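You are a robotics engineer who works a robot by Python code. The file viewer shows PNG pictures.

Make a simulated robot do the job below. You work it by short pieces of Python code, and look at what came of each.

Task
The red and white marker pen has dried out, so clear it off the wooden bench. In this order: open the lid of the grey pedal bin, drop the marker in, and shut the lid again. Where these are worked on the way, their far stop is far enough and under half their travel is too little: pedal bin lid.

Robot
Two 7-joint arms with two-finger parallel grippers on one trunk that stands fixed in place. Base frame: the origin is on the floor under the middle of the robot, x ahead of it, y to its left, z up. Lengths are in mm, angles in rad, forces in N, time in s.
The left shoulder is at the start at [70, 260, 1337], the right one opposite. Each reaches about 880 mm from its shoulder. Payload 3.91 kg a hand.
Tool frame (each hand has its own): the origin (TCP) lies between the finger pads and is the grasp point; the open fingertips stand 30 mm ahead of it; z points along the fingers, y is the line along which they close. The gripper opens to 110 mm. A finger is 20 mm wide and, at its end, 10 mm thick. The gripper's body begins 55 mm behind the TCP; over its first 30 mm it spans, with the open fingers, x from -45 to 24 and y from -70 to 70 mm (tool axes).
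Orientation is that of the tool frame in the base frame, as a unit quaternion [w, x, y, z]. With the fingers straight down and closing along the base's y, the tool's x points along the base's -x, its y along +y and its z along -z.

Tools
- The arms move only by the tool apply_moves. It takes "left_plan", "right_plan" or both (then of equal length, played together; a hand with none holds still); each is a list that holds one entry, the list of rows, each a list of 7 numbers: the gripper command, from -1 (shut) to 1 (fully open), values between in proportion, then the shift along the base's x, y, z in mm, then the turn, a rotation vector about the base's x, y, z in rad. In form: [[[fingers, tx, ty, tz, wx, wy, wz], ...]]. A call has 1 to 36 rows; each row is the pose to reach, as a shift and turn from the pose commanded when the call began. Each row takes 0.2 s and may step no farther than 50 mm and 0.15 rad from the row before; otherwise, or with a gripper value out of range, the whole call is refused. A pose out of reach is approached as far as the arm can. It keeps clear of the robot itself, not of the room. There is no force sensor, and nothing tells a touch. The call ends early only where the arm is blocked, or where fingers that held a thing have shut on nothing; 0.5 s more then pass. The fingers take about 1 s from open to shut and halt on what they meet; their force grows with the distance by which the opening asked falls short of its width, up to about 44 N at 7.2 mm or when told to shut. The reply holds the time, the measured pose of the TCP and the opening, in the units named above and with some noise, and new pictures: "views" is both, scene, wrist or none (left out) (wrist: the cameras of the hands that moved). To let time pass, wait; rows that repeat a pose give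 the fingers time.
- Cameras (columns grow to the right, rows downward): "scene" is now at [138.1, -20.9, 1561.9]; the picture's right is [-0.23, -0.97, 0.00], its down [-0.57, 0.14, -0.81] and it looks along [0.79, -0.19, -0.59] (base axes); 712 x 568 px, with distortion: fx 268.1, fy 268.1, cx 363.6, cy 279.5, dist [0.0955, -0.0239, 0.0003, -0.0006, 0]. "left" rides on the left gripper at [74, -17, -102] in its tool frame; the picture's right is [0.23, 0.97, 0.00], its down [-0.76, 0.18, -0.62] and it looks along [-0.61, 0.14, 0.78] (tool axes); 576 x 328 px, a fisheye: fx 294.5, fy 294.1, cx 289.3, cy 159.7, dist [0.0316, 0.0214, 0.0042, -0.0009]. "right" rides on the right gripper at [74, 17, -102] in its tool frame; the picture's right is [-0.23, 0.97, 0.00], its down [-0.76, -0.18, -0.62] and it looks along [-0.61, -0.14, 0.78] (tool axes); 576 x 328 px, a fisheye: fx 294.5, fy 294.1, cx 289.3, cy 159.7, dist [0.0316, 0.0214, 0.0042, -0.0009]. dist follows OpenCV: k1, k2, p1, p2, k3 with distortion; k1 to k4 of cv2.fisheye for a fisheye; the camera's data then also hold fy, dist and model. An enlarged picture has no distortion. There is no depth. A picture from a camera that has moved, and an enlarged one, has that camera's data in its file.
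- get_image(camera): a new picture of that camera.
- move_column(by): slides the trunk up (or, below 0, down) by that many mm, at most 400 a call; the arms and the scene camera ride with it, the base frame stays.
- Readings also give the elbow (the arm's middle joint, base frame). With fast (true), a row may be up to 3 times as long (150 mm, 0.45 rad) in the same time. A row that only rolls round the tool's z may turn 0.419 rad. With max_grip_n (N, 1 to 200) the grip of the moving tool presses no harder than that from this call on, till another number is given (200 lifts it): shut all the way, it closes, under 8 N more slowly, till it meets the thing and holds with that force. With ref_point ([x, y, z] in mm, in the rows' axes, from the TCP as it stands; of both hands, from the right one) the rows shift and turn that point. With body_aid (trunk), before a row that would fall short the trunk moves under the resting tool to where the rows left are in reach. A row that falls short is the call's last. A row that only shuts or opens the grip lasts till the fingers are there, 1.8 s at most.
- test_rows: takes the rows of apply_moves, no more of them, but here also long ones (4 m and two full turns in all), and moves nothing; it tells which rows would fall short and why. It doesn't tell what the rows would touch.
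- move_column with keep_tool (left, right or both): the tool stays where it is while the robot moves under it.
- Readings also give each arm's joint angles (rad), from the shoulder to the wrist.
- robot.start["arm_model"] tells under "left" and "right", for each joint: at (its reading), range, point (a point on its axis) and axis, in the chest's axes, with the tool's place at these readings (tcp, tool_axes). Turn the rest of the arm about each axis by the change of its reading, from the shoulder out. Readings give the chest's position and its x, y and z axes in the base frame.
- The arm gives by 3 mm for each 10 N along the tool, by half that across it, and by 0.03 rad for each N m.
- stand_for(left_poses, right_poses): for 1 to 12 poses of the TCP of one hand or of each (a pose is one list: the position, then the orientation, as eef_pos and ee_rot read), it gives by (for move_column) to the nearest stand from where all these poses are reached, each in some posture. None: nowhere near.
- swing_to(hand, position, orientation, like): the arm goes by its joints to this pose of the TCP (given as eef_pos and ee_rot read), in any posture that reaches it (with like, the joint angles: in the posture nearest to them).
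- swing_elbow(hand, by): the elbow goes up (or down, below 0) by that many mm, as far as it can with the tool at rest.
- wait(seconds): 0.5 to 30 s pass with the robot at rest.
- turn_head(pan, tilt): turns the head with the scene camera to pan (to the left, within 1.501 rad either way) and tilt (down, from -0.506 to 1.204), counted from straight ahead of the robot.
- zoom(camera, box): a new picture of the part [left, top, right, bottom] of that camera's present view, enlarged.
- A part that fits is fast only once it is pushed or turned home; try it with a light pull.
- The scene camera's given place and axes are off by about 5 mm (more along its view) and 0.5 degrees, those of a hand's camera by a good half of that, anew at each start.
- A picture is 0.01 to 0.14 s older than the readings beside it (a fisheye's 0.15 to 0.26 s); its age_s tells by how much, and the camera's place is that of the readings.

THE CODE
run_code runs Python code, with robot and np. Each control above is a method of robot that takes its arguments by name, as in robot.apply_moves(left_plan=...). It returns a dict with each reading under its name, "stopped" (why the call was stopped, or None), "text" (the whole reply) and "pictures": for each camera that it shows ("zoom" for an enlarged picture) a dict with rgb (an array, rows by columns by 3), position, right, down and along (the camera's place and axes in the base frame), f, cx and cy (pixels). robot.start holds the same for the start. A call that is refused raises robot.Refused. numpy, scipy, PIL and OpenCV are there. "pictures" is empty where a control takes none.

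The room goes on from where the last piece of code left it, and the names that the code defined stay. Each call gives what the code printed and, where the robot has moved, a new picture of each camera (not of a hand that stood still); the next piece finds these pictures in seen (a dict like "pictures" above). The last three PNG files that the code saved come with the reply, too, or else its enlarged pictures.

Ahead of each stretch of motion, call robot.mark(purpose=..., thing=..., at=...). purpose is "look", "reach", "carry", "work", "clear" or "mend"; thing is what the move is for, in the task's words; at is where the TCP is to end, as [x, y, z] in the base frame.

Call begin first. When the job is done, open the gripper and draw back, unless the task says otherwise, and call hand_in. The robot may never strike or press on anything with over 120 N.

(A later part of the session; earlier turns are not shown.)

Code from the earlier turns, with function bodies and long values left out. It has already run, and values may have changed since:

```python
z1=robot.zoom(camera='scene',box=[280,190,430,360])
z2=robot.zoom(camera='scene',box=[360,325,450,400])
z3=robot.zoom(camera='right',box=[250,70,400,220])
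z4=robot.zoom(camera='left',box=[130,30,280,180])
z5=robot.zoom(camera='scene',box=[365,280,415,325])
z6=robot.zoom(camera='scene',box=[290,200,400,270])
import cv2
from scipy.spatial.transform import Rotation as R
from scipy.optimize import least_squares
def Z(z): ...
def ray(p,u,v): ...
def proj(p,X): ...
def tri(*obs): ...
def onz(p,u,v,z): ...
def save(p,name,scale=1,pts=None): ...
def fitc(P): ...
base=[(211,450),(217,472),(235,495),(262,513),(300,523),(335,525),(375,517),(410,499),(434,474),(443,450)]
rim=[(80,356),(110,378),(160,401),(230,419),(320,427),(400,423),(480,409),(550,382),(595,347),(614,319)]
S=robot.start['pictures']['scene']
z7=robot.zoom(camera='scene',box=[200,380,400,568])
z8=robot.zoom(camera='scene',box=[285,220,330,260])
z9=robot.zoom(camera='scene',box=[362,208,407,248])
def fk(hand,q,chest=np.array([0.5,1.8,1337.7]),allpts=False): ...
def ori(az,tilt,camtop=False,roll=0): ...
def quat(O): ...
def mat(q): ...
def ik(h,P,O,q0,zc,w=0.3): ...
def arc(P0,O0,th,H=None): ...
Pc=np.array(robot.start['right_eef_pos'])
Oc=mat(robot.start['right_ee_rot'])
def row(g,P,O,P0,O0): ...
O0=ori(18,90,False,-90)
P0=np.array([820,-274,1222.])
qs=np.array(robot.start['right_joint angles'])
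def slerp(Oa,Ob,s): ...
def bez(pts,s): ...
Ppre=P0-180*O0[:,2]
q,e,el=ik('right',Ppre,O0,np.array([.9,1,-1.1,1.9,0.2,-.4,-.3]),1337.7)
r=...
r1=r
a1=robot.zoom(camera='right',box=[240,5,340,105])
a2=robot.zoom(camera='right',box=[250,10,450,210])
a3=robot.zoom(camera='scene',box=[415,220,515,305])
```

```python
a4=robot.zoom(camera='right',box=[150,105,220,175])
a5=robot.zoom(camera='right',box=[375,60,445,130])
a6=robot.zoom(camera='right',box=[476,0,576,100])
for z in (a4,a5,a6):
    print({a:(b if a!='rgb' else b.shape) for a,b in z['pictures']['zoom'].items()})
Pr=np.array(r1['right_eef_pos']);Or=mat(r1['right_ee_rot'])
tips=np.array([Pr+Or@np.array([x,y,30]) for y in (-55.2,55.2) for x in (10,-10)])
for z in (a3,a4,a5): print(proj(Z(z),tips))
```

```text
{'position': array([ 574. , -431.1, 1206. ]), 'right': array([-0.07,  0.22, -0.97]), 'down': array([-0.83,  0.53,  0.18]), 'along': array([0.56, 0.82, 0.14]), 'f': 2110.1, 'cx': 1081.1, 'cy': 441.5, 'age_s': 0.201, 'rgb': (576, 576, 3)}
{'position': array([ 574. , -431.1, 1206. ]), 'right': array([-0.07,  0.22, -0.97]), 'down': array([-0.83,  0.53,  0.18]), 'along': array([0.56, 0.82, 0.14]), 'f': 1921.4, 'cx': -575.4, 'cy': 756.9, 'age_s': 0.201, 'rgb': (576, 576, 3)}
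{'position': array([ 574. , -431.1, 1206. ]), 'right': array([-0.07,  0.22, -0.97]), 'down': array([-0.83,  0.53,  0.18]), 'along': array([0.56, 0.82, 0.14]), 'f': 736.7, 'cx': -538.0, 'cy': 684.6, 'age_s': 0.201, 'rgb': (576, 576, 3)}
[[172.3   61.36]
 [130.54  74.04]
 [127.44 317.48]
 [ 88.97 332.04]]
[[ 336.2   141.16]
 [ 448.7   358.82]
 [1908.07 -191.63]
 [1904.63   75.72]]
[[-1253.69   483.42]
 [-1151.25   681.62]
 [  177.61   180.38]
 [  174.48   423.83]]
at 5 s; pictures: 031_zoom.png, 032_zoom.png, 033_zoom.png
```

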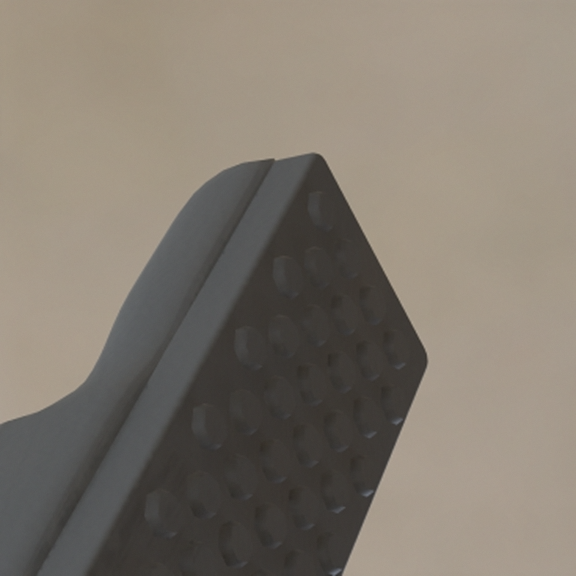

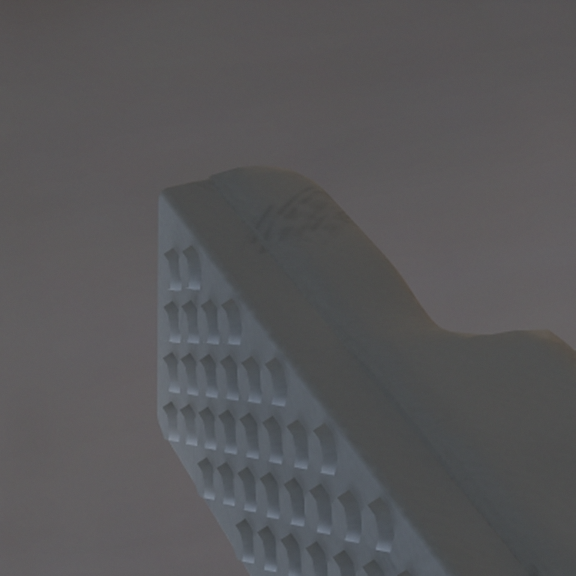

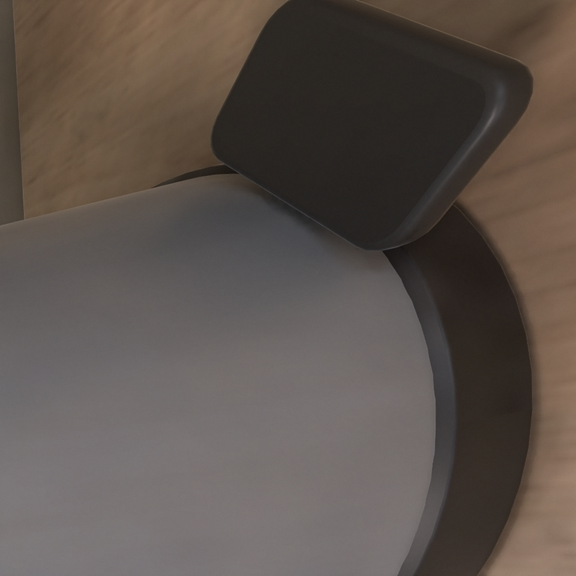

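```python
CI={'scene':0,'right':1,'left':2}
def corr(p,c):
    M=np.stack([p['right'],p['down'],p['along']],1)
    q=dict(p);q['position']=p['position']+M@c[:3]
    M2=M@R.from_rotvec(np.radians(c[3:])).as_matrix()
    q['right'],q['down'],q['along']=M2.T
    return q
known=[('scene',Z(a3),(153,103),tips[1],1.0),('scene',Z(a3),(146,347),tips[2],1.0),('scene',Z(a3),(108,361),tips[3],1.0),
       ('right',Z(a4),(318,151),tips[0],.4),('right',Z(a4),(429,362),tips[1],.4),('right',Z(a5),(160,190),tips[2],.4),('right',Z(a5),(157,428),tips[3],.4)]
feat={'mid':[('scene',Z(z2),(320,329)),('right',Z(z3),(144,123)),('left',Z(z4),(190,152))],
 'spot':[('scene',Z(z2),(459,314)),('right',Z(z3),(77,135)),('left',Z(z4),(125,135))],
 'corner':[('scene',Z(z1),(142,478)),('right',Z(z3),(523,263)),('left',Z(z4),(503,417))],
 'spot2':[('scene',Z(z5),(617,409)),('right',Z(z3),(77,349))],
 'spot3':[('scene',Z(z5),(541,314)),('right',Z(z3),(96,381))],
 'pedal1':[('scene',Z(z5),(436,397)),('right',Z(z3),(139,342)),('right',Z(a6),(500,82))],
 'tab1':[('scene',Z(z9),(488,305)),('right',Z(a1),(241,312))],
 'tab2':[('scene',Z(z9),(398,178)),('right',Z(a1),(226,121))],
 'cap':[('scene',Z(z2),(232,403)),('right',Z(z3),(188,90)),('left',Z(z4),(244,139))],
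 'tail':[('scene',Z(z2),(463,211)),('right',Z(z3),(70,184)),('left',Z(z4),(103,177))]}
onbench=['spot','spot2','spot3']
sil=[('scene',Z(z6),(88,450)),('scene',Z(z6),(103,560)),('scene',Z(z6),(611,370)),('scene',Z(z6),(603,560)),('scene',Z(z5),(265,20)),('scene',Z(z5),(247,400)),
     ('right',Z(a1),(400,169)),('right',Z(a1),(560,131)),('right',Z(a2),(560,9)),('right',Z(a6),(22,221)),('right',Z(a6),(140,191)),
     ('right',Z(z3),(202,500)),('right',Z(z3),(197,410)),('right',Z(z3),(508,455)),('right',Z(z3),(460,325))]
rimo=[('scene',Z(z6),uv) for uv in rim]+[('right',Z(a1),uv) for uv in [(333,210),(346,330),(364,450),(385,570)]]+[('right',Z(a2),uv) for uv in [(175,400),(202,535)]]
baseo=[('scene',Z(z1),uv) for uv in base]+[('right',Z(a6),uv) for uv in [(490,245),(520,320),(531,400),(521,490),(490,570)]]
def solveBA():
    names=list(feat)
    x0=np.r_[np.zeros(18),846,-126,120,1205,123,865,125,np.concatenate([tri(*[(p,*uv) for c,p,uv in feat[n]])[0] for n in names])]
    def pre(p,uv):
        M=np.stack([p['right'],p['down'],p['along']],1);o,d=ray(p,*uv);return o,M,np.linalg.solve(M,d)
    K_=[(c,pre(p,uv),X,s) for c,p,uv,X,s in known];F_={n:[(c,pre(p,uv)) for c,p,uv in feat[n]] for n in names}
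    S_,R_,B_=[[(c,pre(p,uv)) for c,p,uv in L] for L in (sil,rimo,baseo)]
    def f(x):
        C=x[:18].reshape(3,6);bx,by,br,zr,rr,zb,rb=x[18:25];X=x[25:].reshape(-1,3)
        Rs=R.from_rotvec(np.radians(C[:,3:])).as_matrix()
        def ry(c,t):
            o,M,d=t;i=CI[c];d=M@Rs[i]@d;return o+M@C[i,:3],d/np.linalg.norm(d)
        res=[C[0]/[4,4,7,.45,.45,.45],C[1]/[2.2,2.2,3.5,.25,.25,.25],C[2]/[2.2,2.2,3.5,.25,.25,.25]]
        for c,t,P,s in K_:
            o,d=ry(c,t);res.append(np.cross(P-o,d)/s)
        for n,P in zip(names,X):
            for c,t in F_[n]:
                o,d=ry(c,t);res.append(np.cross(P-o,d)/((3 if n in('cap','tail','mid','corner','pedal1') else .5)+np.linalg.norm(P-o)/1000))
            if n in onbench: res.append([(P[2]-zb)/.5])
        for c,t in S_:
            o,d=ry(c,t);v=np.array([bx,by])-o[:2];res.append([(abs(v[0]*d[1]-v[1]*d[0])/np.linalg.norm(d[:2])-br)/1.5])
        for L,z,r_ in ((R_,zr,rr),(B_,zb,rb)):
            for c,t in L:
                o,d=ry(c,t)
                if abs(d[2])>.25:
                    P=o+d*(z-o[2])/d[2];res.append([(np.linalg.norm(P[:2]-[bx,by])-r_)/2.5])
                else:
                    v=np.array([bx,by])-o[:2];n_=np.linalg.norm(d[:2]);u=d[:2]/n_;b=v@u
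                    tt=b-np.sqrt(max(r_**2-(v@v-b*b),1));res.append([(o[2]+d[2]/n_*tt-z)/1.0])
        return np.concatenate(res)
    r=least_squares(f,x0);x=r.x;sd=np.sqrt(np.diag(np.linalg.inv(r.jac.T@r.jac)))
    print('cost',r.cost,len(r.fun));print(x[:18].reshape(3,6));print('bin',x[18:25],sd[18:25])
    for n,P,s in zip(names,x[25:].reshape(-1,3),sd[25:].reshape(-1,3)): print(n,P,s)
    return x[:18].reshape(3,6),x[18:25],dict(zip(names,x[25:].reshape(-1,3)))
CC,BIN,PT=solveBA()
def cs(p): return corr(p,CC[0])
def cr(p): return corr(p,CC[1])
zt=PT['tab1'][2]
print('tab',[onz(cs(Z(z9)),*uv,zt) for uv in [(490,293),(403,183),(385,325),(475,309),(290,175),(380,173)]])
for z in (zt-8,zt-4,zt): print('hinge',onz(cs(Z(z8)),216,116,z),onz(cs(Z(z8)),234,262,z))
for uv in [(110,570),(365,230),(422,155),(520,25)]: P=onz(cs(Z(z7)),*uv,0);print(P,P[:2]@[.721,.693])
```

```text
cost 7.780519838623252 166
[[-2.47 -1.88 -1.83  0.64 -0.43 -0.45]
 [ 1.87 -0.85 -0.06 -0.14 -0.19 -0.01]
 [ 0.15  0.45  1.01 -0.13  0.05  0.01]]
bin [ 843.77 -117.4   121.66 1217.07  122.8   885.15  123.98] [1.74 1.16 0.67 0.45 1.48 2.72 1.67]
mid [ 597.55 -232.56  898.95] [ 9.54  4.97 17.25]
spot [ 601.71 -292.45  885.15] [2.04 1.42 2.76]
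corner [825.49  79.05 881.34] [14.44  3.82 17.47]
spot2 [ 828.69 -355.21  885.14] [3.05 1.68 2.76]
spot3 [ 873.69 -347.73  885.15] [3.25 1.7  2.76]
pedal1 [ 808.81 -288.31  920.84] [5.34 2.36 6.13]
tab1 [ 814.54 -259.81 1234.99] [1.68 1.12 0.76]
tab2 [ 878.93 -260.41 1234.98] [2.14 1.16 0.84]
cap [ 580.69 -191.46  888.48] [ 9.22  4.23 17.58]
tail [ 639.27 -308.5   897.96] [10.48  6.51 17.31]
tab [array([ 820.25, -262.17, 1234.99]), array([ 877.  , -261.14, 1234.99]), array([ 810.46, -237.23, 1234.99]), array([ 813.7 , -256.92, 1234.99]), array([ 886.29, -238.79, 1234.99]), array([ 883.18, -257.89, 1234.99])]
hinge [ 900.53    8.49 1226.99] [ 831.96    6.8  1226.99]
hinge [ 891.5     8.17 1230.99] [ 823.74    6.5  1230.99]
hinge [ 882.47    7.85 1234.99] [ 815.52    6.21 1234.99]
[519.6  469.99   0.  ] 700.3320024486609
[850.57 137.44   0.  ] 708.5029540145505
[950.75  35.22   0.  ] 709.8984651931161
[1161.31 -177.73    0.  ] 714.1383952723256
at 5 s; pictures: none, as the robot has not moved
```

```python
def G(w): return 2*w/110-1
cmd={'right':[Ppre.copy(),O0.copy()]}
def play(h,path,test=False,**kw):
    P,O=cmd[h];rows=[row(G(w),p,o,P,O) for p,o,w in path]
    if test: return robot.test_rows(**{h+'_plan':[rows]})['text']
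    r=robot.apply_moves(**{h+'_plan':[rows]},**kw)
    Pm,Om=np.array(r[h+'_eef_pos']),mat(r[h+'_ee_rot'])
    cmd[h]=[path[-1][0].copy(),path[-1][1].copy()] if not r['stopped'] else [Pm,Om]
    print('stopped',r['stopped'],'t',r['clock'],'pos',Pm,'err',Pm-path[-1][0],'rot err deg',np.degrees(R.from_matrix(Om@path[-1][1].T).as_rotvec()),'w',r[h+'_grip_width'],'q',r[h+'_joint angles'],'elbow',r[h+'_elbow'],'chest',r['chest position'])
    return r
def ease(n): s=np.linspace(0,1,n+1)[1:];return s*s*(3-2*s)
Og=ori(12,90,False,-90);Pg=np.array([850,-256,1233.])-30*Og[:,2]
HP=np.array([846,4.,1228]);HA=np.array([np.cos(.012),np.sin(.012),0])
def arc(P,O,th):
    Rr=R.from_rotvec(-np.radians(th)*HA).as_matrix();return HP+Rr@(P-HP),Rr@O
path=[(bez([Ppre,Pg-90*Og[:,2],Pg],s),slerp(O0,Og,min(1,s*1.3)),110+(22-110)*min(1,(i+1)/5)) for i,s in enumerate(ease(13))]
print(play('right',path+[(*arc(Pg,Og,t),14) for t in range(10,100,10)],test=True))
robot.mark(purpose='reach',thing='pedal bin lid',at=[float(v) for v in Pg])
r2=play('right',path)
b1=robot.zoom(camera='scene',box=[355,195,430,255])
b2=robot.zoom(camera='right',box=[210,50,370,210])
```

```text
every row is in reach
stopped None t 7.6 pos [ 822.2 -262.3 1232.7] err [ 1.54 -0.06 -0.3 ] rot err deg [0.23 0.02 0.17] w 21.7 q [1.105, 0.616, -1.073, 1.356, 0.068, -0.417, -0.45] elbow [366.5, -454.8, 1205.0] chest [0.7, 1.7, 1337.9]
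at 8 s; pictures: scene, right, 036_zoom.png, 037_zoom.png
```

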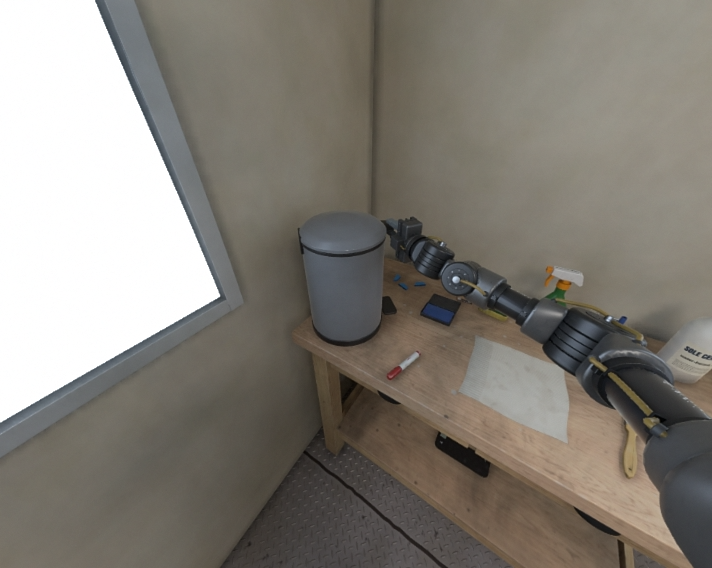

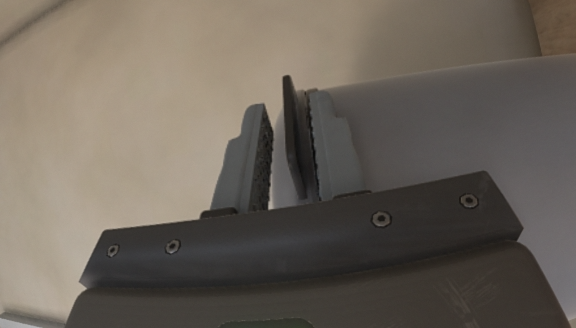

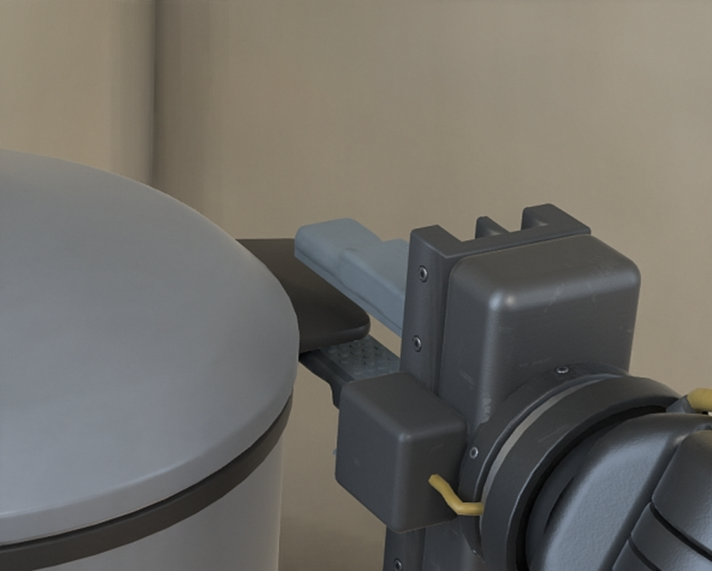

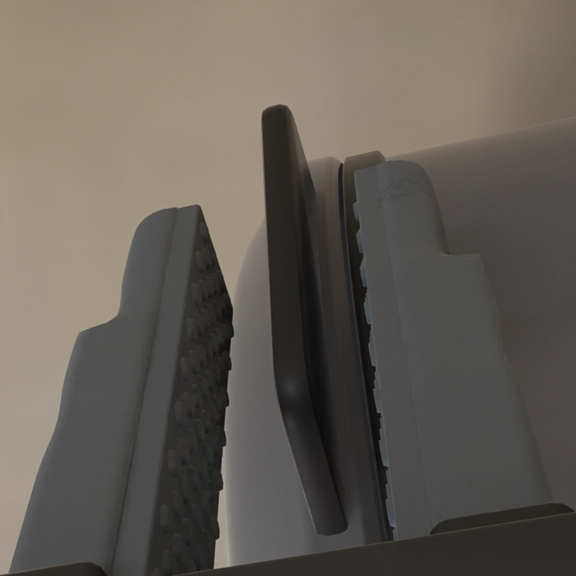

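```python
path=[(*arc(Pg,Og,45*s),13) for s in ease(16)]
robot.mark(purpose='work',thing='pedal bin lid',at=[float(v) for v in arc(Pg,Og,75)[0]])
r3=play('right',path)
c1=robot.zoom(camera='scene',box=[280,190,430,360])
c2=robot.zoom(camera='right',box=[210,50,370,210])
c3=robot.zoom(camera='scene',box=[280,140,430,270])
```

```text
stopped None t 11.2 pos [ 819.5 -179.7 1420.2] err [-0.18  1.12  0.63] rot err deg [-0.25  0.06  0.04] w 13.0 q [1.625, 0.475, -1.19, 1.319, -0.548, -0.712, -0.724] elbow [413.9, -407.0, 1368.0] chest [0.8, 1.7, 1337.6]
at 11 s; pictures: scene, right, 040_zoom.png, 041_zoom.png, 042_zoom.png
```

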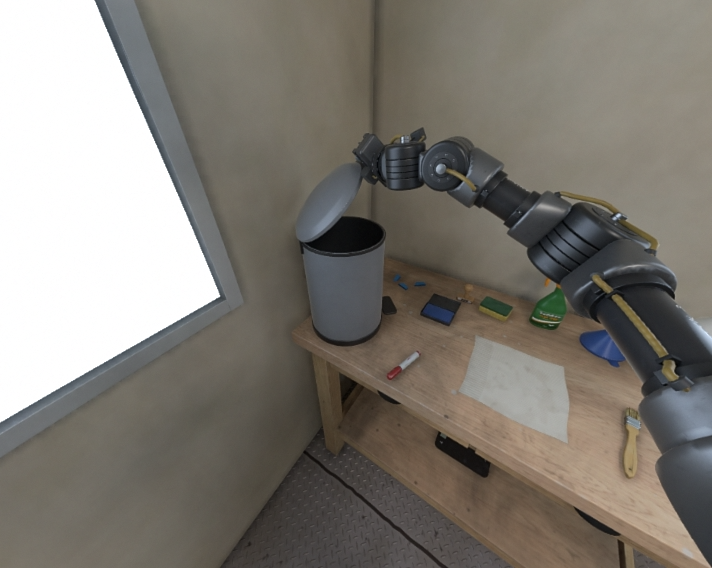

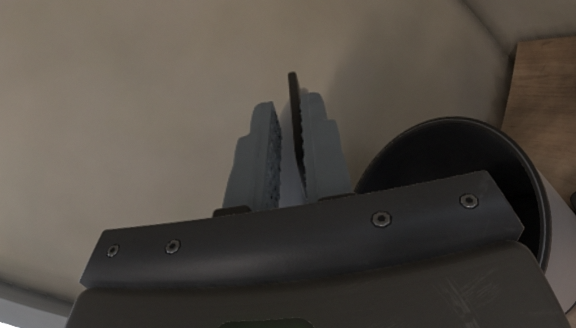

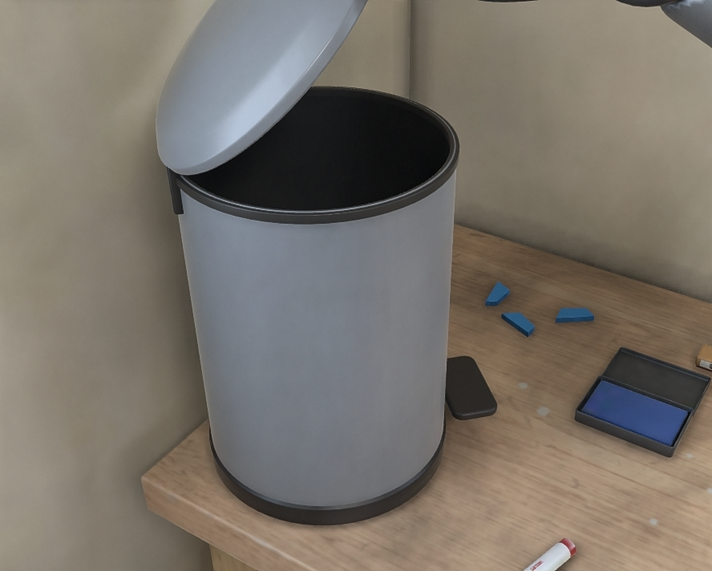

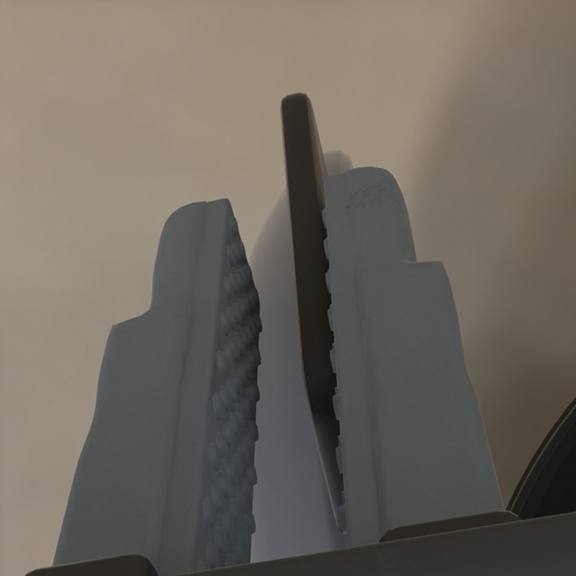

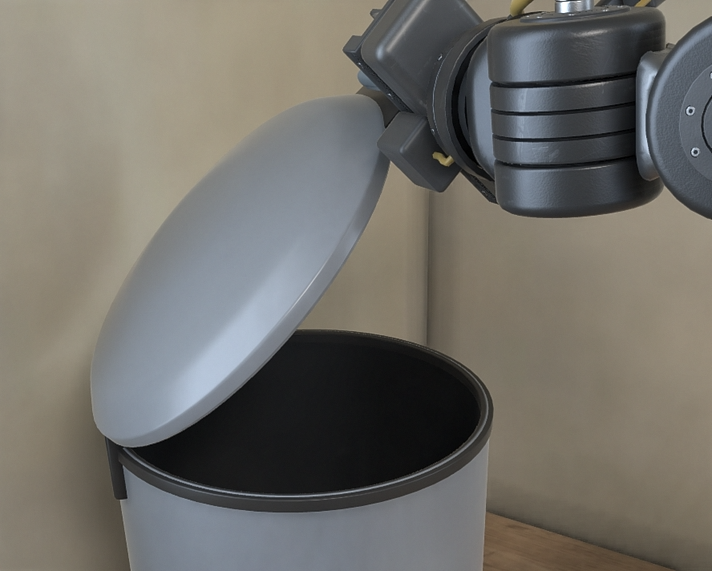

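```python
def intool(r,p,uv,y):
    P,O=np.array(r['right_eef_pos']),mat(r['right_ee_rot']);o,d=ray(cr(p),*uv);o=O.T@(o-P);d=O.T@d
    return o+d*(y-o[1])/d[1]
BOX=[295,215,405,320]
def gray(z): return cv2.GaussianBlur(cv2.cvtColor(Z(z)['rgb'],cv2.COLOR_RGB2GRAY).astype(np.float32),(0,0),1.2)
ref=robot.zoom(camera='scene',box=BOX)
def shift(z,X,h=35):
    u,v=np.round(proj(cs(Z(ref)),X)[0]).astype(int);A=gray(ref);B=gray(z);m=25
    T=A[v-h:v+h,u-h:u+h];W=B[v-h-m:v+h+m,u-h-m:u+h+m]
    c=cv2.matchTemplate(W,T,cv2.TM_CCOEFF_NORMED);j,i=np.unravel_index(c.argmax(),c.shape)
    sp=lambda a,b,c_:0.5*(a-c_)/(a-2*b+c_)
    if 0<i<2*m and 0<j<2*m: s=np.array([i-m+sp(*c[j,i-1:i+2]),j-m+sp(*c[j-1:j+2,i])])
    else: s=np.array([i-m,j-m],float)
    return s*np.linalg.norm(np.array(X)-Z(ref)['position'])/Z(ref)['f']
XR=[805,-233,1221];XP=[870,-275,921]
print(proj(cs(Z(ref)),[XR,XP]))
HP=np.array([846,3.,1230])
def check(r,th):
    z=robot.zoom(camera='scene',box=BOX);P,O=arc(Pg,Og,th)
    lag=(np.array(r['right_eef_pos'])-P)@O[:,1];s=shift(z,XR)
    print(th,'rim shift',s,'pedal',shift(z,XP),'lag',round(lag,1));return np.linalg.norm(s),lag
r4=play('right',[(*arc(Pg,Og,45+25*s),13) for s in ease(10)])
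check(r4,70)
d2=robot.zoom(camera='right',box=[210,50,370,210])
d3=robot.zoom(camera='scene',box=[260,120,430,270])
```

```text
[[547.85 114.92]
 [558.47 466.37]]
stopped None t 13.9 pos [ 819.9  -85.6 1479. ] err [ 1.37 -0.48 -0.96] rot err deg [-0.13  0.1  -0.01] w 13.0 q [1.841, 0.195, -1.295, 1.056, -0.747, -0.761, -0.932] elbow [432.2, -304.3, 1448.5] chest [0.7, 1.7, 1337.6]
70 rim shift [-0.02  0.01] pedal [-0.02  0.01] lag 0.8
at 14 s; pictures: scene, right, 046_zoom.png, 047_zoom.png, 048_zoom.png
```

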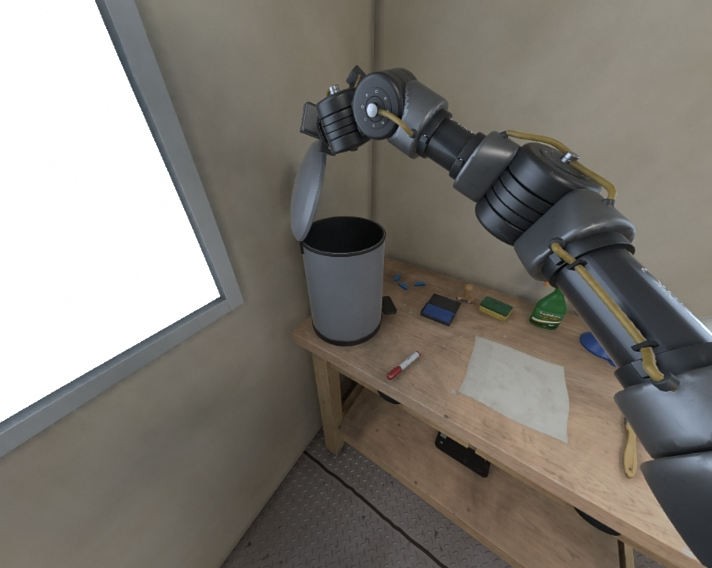

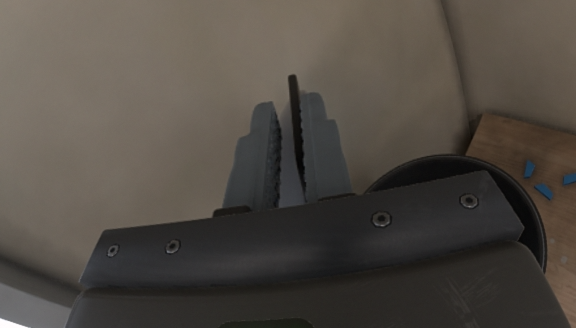

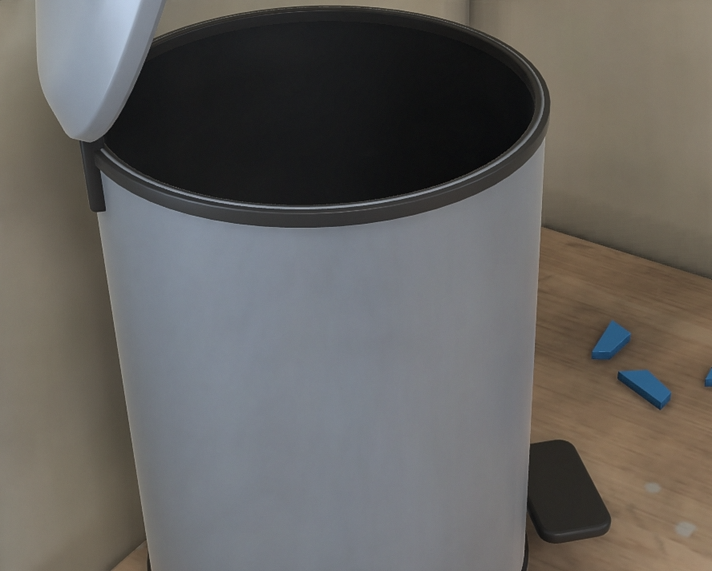

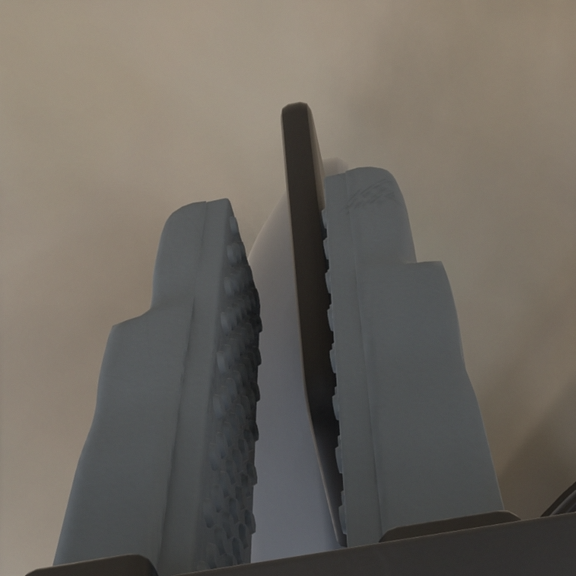

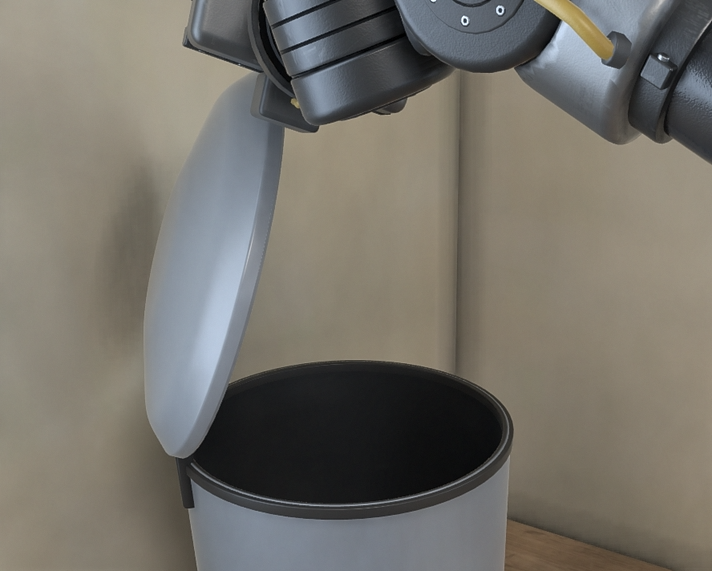

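```python
th=70
while th<85:
    th+=2.5
    r5=play('right',[(*arc(Pg,Og,th-1.1),13),(*arc(Pg,Og,th),13)])
    s,lag=check(r5,th)
    if s>0.5 or lag>2.5 or r5['stopped']: break
e2=robot.zoom(camera='right',box=[210,50,370,210])
e3=robot.zoom(camera='scene',box=[260,120,430,270])
```

```text
stopped None t 14.8 pos [ 819.   -74.7 1483. ] err [ 0.6  -0.56 -0.56] rot err deg [-0.01 -0.02  0.12] w 13.0 q [1.855, 0.166, -1.311, 1.026, -0.752, -0.763, -0.955] elbow [431.9, -291.8, 1450.3] chest [0.6, 2.0, 1337.6]
72.5 rim shift [0.56 0.13] pedal [0.41 0.22] lag 0.7
at 15 s; pictures: scene, right, 051_zoom.png, 052_zoom.png, 053_zoom.png
```

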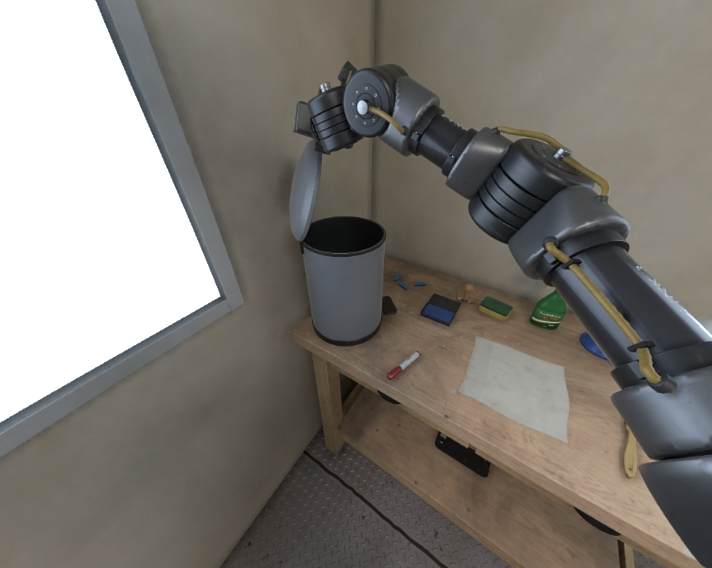

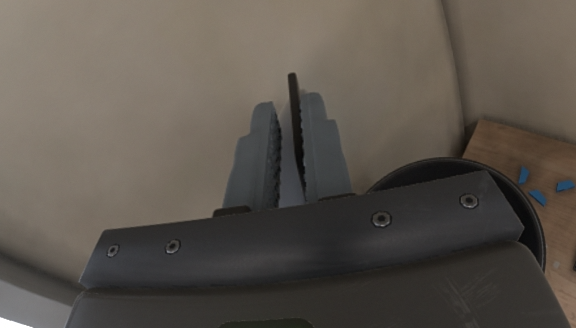

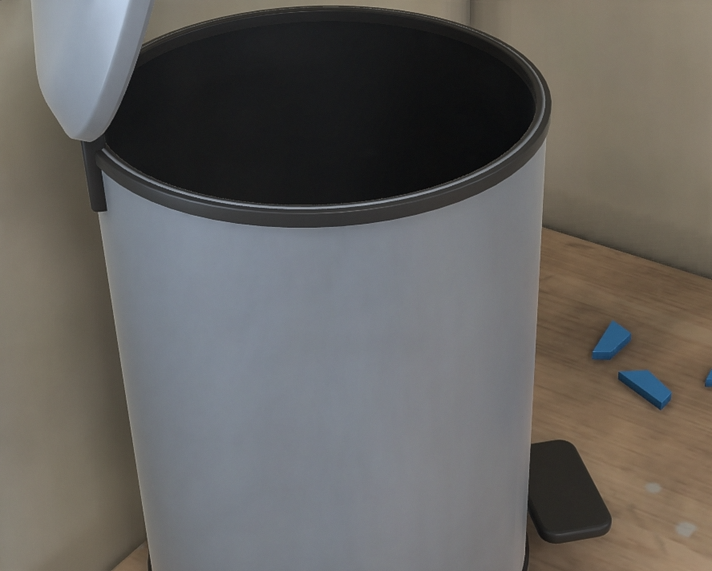

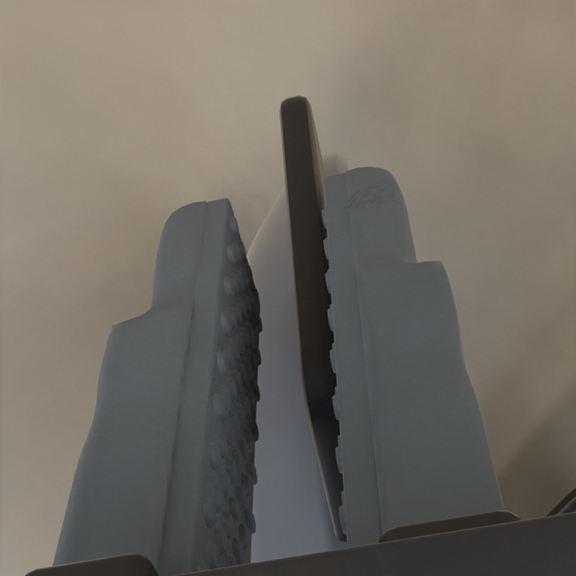

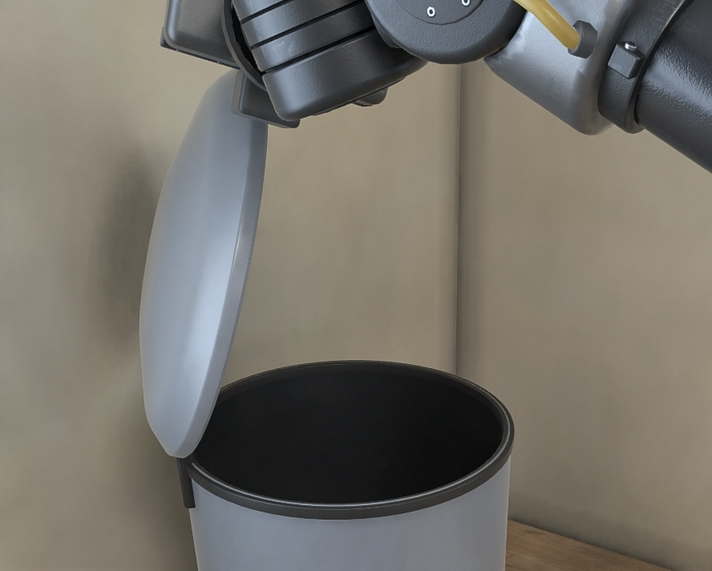

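```python
XB=onz(cs(Z(ref)),625,365,890)
def check(r,th):
    z=robot.zoom(camera='scene',box=BOX);P,O=arc(Pg,Og,th)
    lag=(np.array(r['right_eef_pos'])-P)@O[:,1];b=shift(z,XB);s=shift(z,XR)-b
    print(th,'rim shift',s,'pedal',shift(z,XP)-b,'bench',b,'lag',round(lag,1));return np.linalg.norm(s),lag
while th<87:
    th+=2.5
    r5=play('right',[(*arc(Pg,Og,th-1.1),13),(*arc(Pg,Og,th),13)])
    s,lag=check(r5,th)
    if s>0.6 or lag>2.5 or r5['stopped']: break
e2=robot.zoom(camera='right',box=[210,50,370,210])
e3=robot.zoom(camera='scene',box=[260,120,430,270])
```

```text
stopped None t 15.7 pos [ 818.5  -61.5 1487.2] err [0.24 1.5  0.54] rot err deg [-0.14 -0.03  0.05] w 13.0 q [1.873, 0.129, -1.321, 0.986, -0.766, -0.763, -0.979] elbow [430.8, -278.5, 1455.8] chest [0.6, 2.1, 1337.6]
75.0 rim shift [ 0.42 -0.05] pedal [0.28 0.11] bench [0.09 0.13] lag -1.6
stopped None t 16.6 pos [ 819.4  -53.  1489.3] err [ 1.27 -1.25  0.02] rot err deg [-0.03  0.12  0.05] w 12.9 q [1.887, 0.093, -1.337, 0.944, -0.77, -0.759, -1.009] elbow [425.8, -267.3, 1464.5] chest [0.7, 1.7, 1337.6]
77.5 rim shift [ 0.13 -0.03] pedal [ 0.09 -0.09] bench [-0.1   0.12] lag 1.2
stopped None t 17.6 pos [ 818.7  -40.3 1491.6] err [0.71 0.09 0.19] rot err deg [ 0.03 -0.14  0.1 ] w 12.9 q [1.901, 0.056, -1.354, 0.906, -0.77, -0.756, -1.038] elbow [426.7, -250.7, 1466.9] chest [0.7, 1.9, 1337.6]
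80.0 rim shift [0.06 0.23] pedal [ 0.12 -0.08] bench [0.04 0.07] lag -0.1
stopped None t 18.3 pos [ 818.2  -26.7 1493.6] err [0.34 2.24 0.56] rot err deg [-0.09  0.03  0.05] w 12.9 q [1.915, 0.017, -1.37, 0.857, -0.775, -0.747, -1.072] elbow [424.3, -237.2, 1470.8] chest [0.6, 2.3, 1337.6]
82.5 rim shift [ 0.44 -0.01] pedal [0.26 0.13] bench [0.09 0.12] lag -2.3
stopped None t 19.2 pos [ 819.1  -16.7 1494. ] err [ 1.38  0.74 -0.17] rot err deg [-0.02 -0.14  0.28] w 12.9 q [1.925, -0.019, -1.386, 0.815, -0.773, -0.744, -1.101] elbow [424.4, -219.9, 1473.7] chest [0.6, 2.0, 1337.6]
85.0 rim shift [0.41 0.08] pedal [0.23 0.15] bench [0.17 0.07] lag -0.7
stopped None t 20.0 pos [ 818.6   -6.5 1493.2] err [ 1.02 -0.6  -1.59] rot err deg [-0.22  0.11  0.15] w 12.9 q [1.936, -0.061, -1.401, 0.759, -0.775, -0.731, -1.138] elbow [419.6, -206.2, 1473.4] chest [1.2, 1.0, 1338.1]
87.5 rim shift [0.39 0.19] pedal [0.3  0.14] bench [0.15 0.1 ] lag 0.7
at 20 s; pictures: scene, right, 066_zoom.png, 067_zoom.png, 068_zoom.png
```

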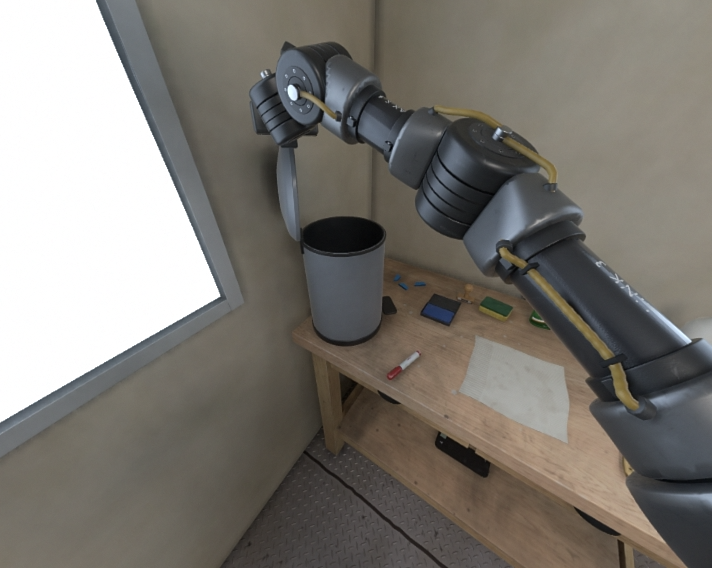

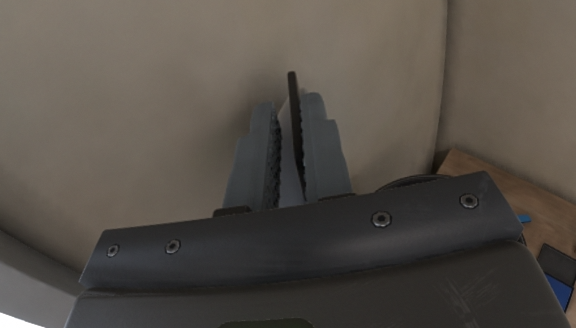

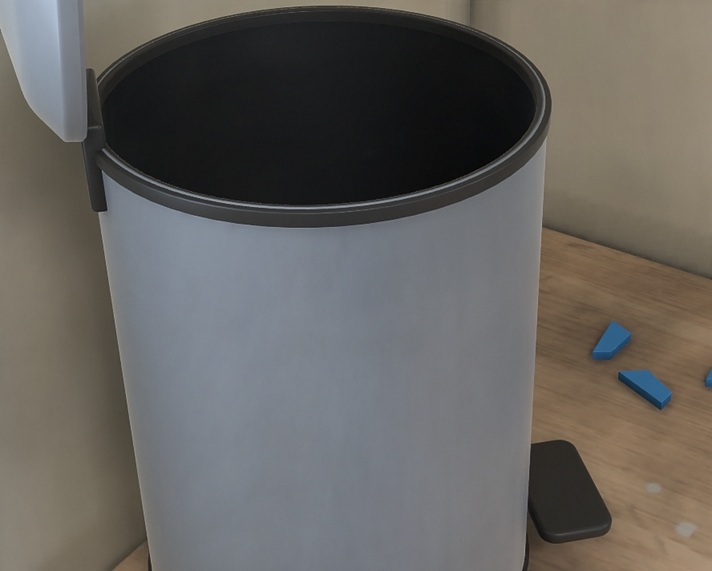

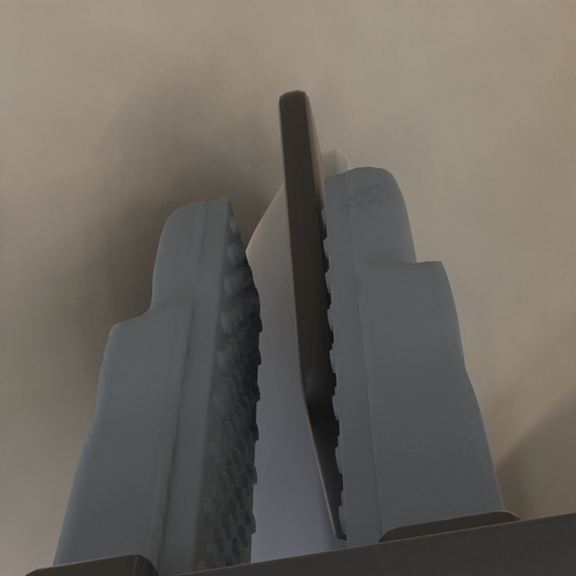

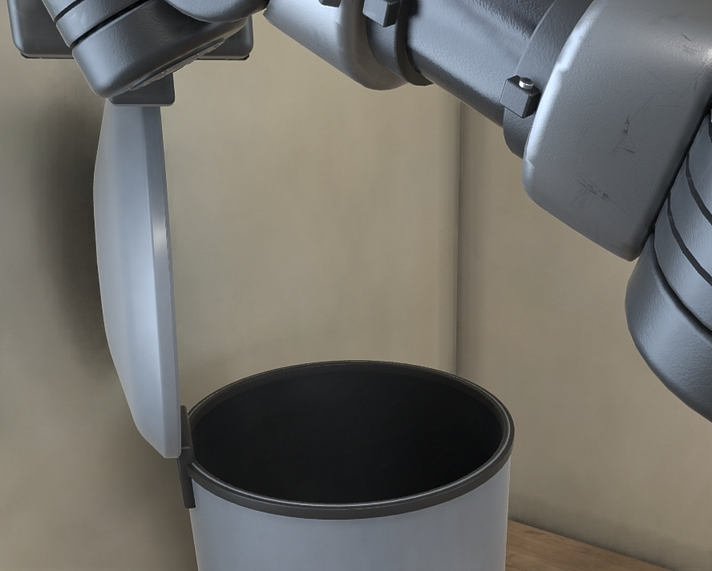

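```python
f1=robot.zoom(camera='right',box=[380,20,560,200])
f2=robot.zoom(camera='scene',box=[180,170,330,330])
for uv in [(526,10),(524,140)]:
    o,d=ray(cs(Z(z6)),*uv);print(o,d[1]/d[0])
seen5=seen
for uv in [(447,20),(444,100),(438,145)]:
    o,d=ray(cr(seen['right']),*uv);print(o,d[1]/d[0])
o1,d1=ray(cs(Z(z6)),525,70);o2,d2_=ray(cr(seen['right']),444,100)
t=np.linalg.solve(np.stack([d1[:2],-d2_[:2]],1),(o2-o1)[:2]);C=o1[:2]+t[0]*d1[:2];print('corner',C,C@[.721,.693])
print('bench back-left',onz(cr(seen['right']),451,149,885),'front-left',onz(cs(Z(z1)),142,478,885),onz(cs(Z(z1)),207,422,885),'front',onz(cs(S),690,560,885))
```

```text
[ 138.3   -18.41 1564.5 ] -0.2563196892665568
[ 138.3   -18.41 1564.5 ] -0.25659376065456674
[ 731.76  -30.68 1587.18] -0.5014144560096198
[ 731.76  -30.68 1587.18] -0.5201226776299985
[ 731.76  -30.68 1587.18] -0.5243781951435131
corner [1262.2  -306.58] 697.586307774726
bench back-left [1255.69 -352.01  885.  ] front-left [822.65  77.67 885.  ] [891.62   8.18 885.  ] front [ 143.89 -593.37  885.  ]
at 20 s; pictures: 070_zoom.png, 071_zoom.png
```

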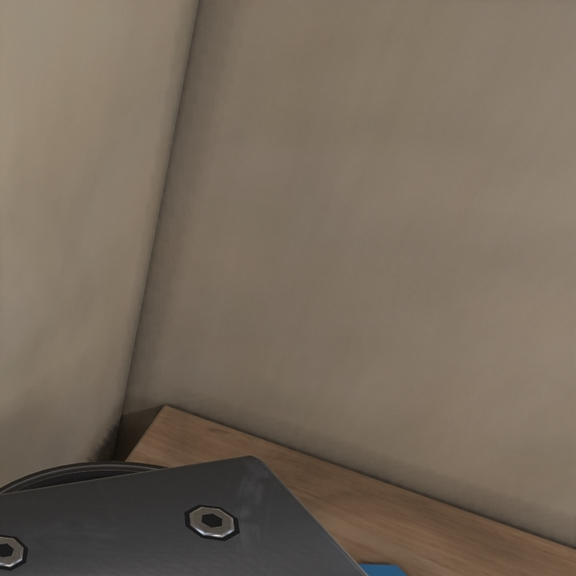

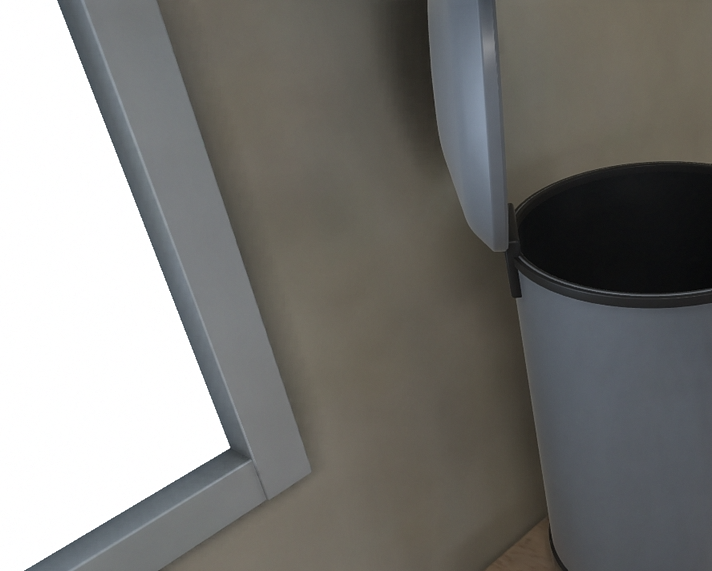

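```python
robot.mark(purpose='work',thing='pedal bin lid',at=[float(v) for v in arc(Pg,Og,92)[0]])
while th<92.5:
    th+=1.75
    r5=play('right',[(*arc(Pg,Og,th-0.8),13),(*arc(Pg,Og,th),13)])
    s,lag=check(r5,th)
    if s>0.8 or lag>2.5 or r5['stopped']: break
e2=robot.zoom(camera='right',box=[210,50,370,210])
e3=robot.zoom(camera='scene',box=[240,120,410,270])
```

```text
stopped None t 20.8 pos [ 817.3    2.5 1494.1] err [-0.18  0.31 -0.83] rot err deg [-0.1  -0.03  0.14] w 12.9 q [1.943, -0.091, -1.414, 0.721, -0.771, -0.724, -1.164] elbow [417.9, -195.6, 1478.8] chest [0.8, -0.8, 1338.2]
89.25 rim shift [ 0.29 -0.15] pedal [ 0.15 -0.07] bench [0.06 0.09] lag -0.3
stopped None t 21.6 pos [ 818.1   10.8 1494.1] err [ 0.71  0.52 -0.72] rot err deg [ 0.28 -0.27  0.2 ] w 12.9 q [1.946, -0.119, -1.424, 0.686, -0.764, -0.719, -1.185] elbow [414.3, -185.1, 1477.2] chest [0.8, -0.4, 1338.2]
91.0 rim shift [0.46 0.04] pedal [0.26 0.15] bench [0.09 0.1 ] lag -0.5
stopped None t 22.5 pos [ 817.4   18.4 1493.6] err [ 0.11  0.04 -0.87] rot err deg [-0.02 -0.17  0.16] w 12.9 q [1.953, -0.152, -1.438, 0.642, -0.761, -0.709, -1.218] elbow [412.5, -174.5, 1476.8] chest [0.9, -0.8, 1338.2]
92.75 rim shift [ 0.26 -0.15] pedal [ 0.12 -0.04] bench [0.07 0.04] lag -0.1
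at 23 s; pictures: scene, right, 077_zoom.png, 078_zoom.png, 079_zoom.png
```

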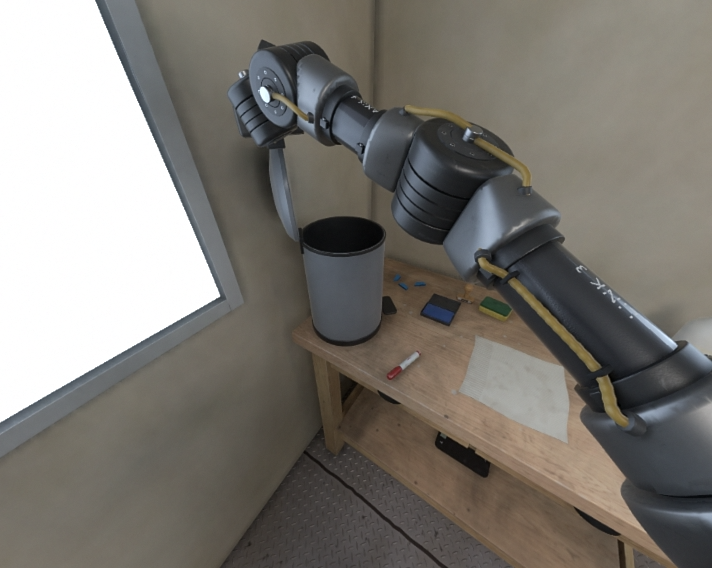

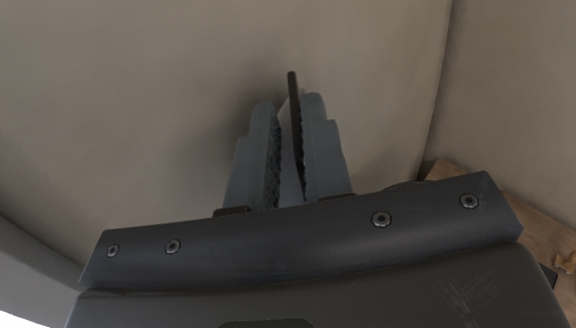

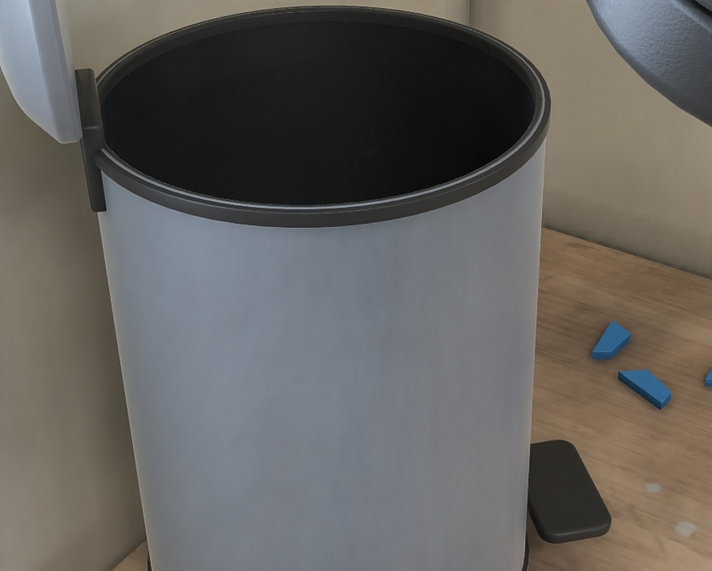

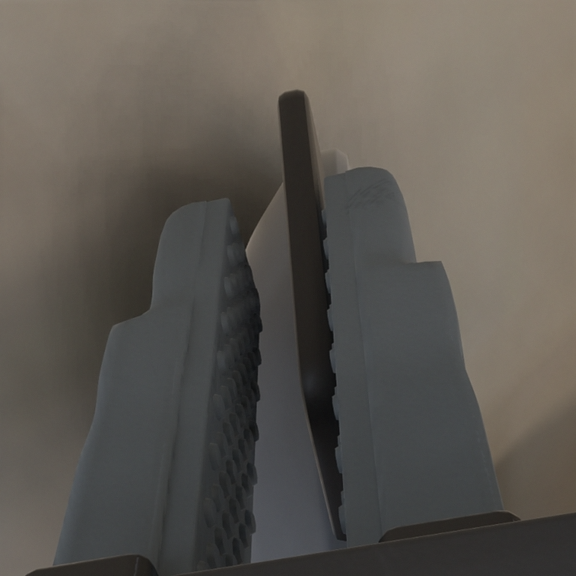

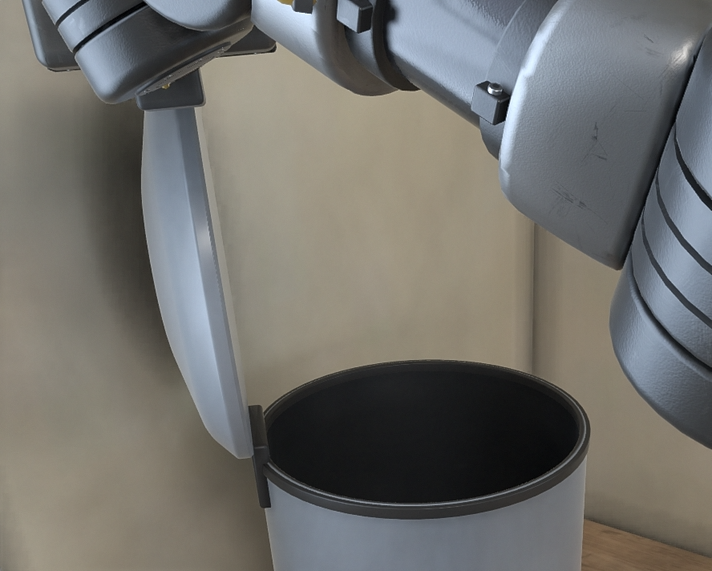

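```python
print(play('right',[(*arc(Pg,Og,t),13) for t in (95,98,101,104,107,110)],test=True))
robot.mark(purpose='work',thing='pedal bin lid',at=[float(v) for v in arc(Pg,Og,100)[0]])
while th<100.5:
    th+=2.1
    r5=play('right',[(*arc(Pg,Og,th-1.0),13),(*arc(Pg,Og,th),13)])
    s,lag=check(r5,th)
    if s>0.8 or lag>2.0 or r5['stopped']: break
e2=robot.zoom(camera='right',box=[210,50,370,210])
e3=robot.zoom(camera='scene',box=[240,120,410,270])
```

```text
right hand would fall short: row 6 (row 6: joint 2 at its end (1 is at the shoulder); short by 9.0 mm and 0.035 rad; the last pose is in reach with the trunk moved by 50.0 mm; with body_aid the robot looks for a place from which the rows are in reach)
stopped None t 23.4 pos [ 817.4   27.6 1493.5] err [ 0.23 -0.44 -0.21] rot err deg [ 0.08 -0.08 -0.29] w 13.1 q [1.958, -0.201, -1.449, 0.569, -0.752, -0.698, -1.257] elbow [403.6, -154.6, 1476.7] chest [0.8, -1.3, 1338.2]
94.85 rim shift [-0.22  0.16] pedal [ 0.03 -0.02] bench [-0.34  0.16] lag 0.4
stopped None t 24.3 pos [ 816.9   32.5 1492.5] err [-0.16 -5.19 -0.1 ] rot err deg [ 0.25 -0.3  -0.09] w 13.6 q [1.962, -0.237, -1.461, 0.508, -0.738, -0.677, -1.304] elbow [404.6, -140.6, 1476.1] chest [0.3, -1.1, 1336.1]
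96.94999999999999 rim shift [-11.51  13.32] pedal [2.49 1.31] bench [-1.77 -0.03] lag 5.1
at 24 s; pictures: scene, right, 085_zoom.png, 086_zoom.png, 087_zoom.png
```

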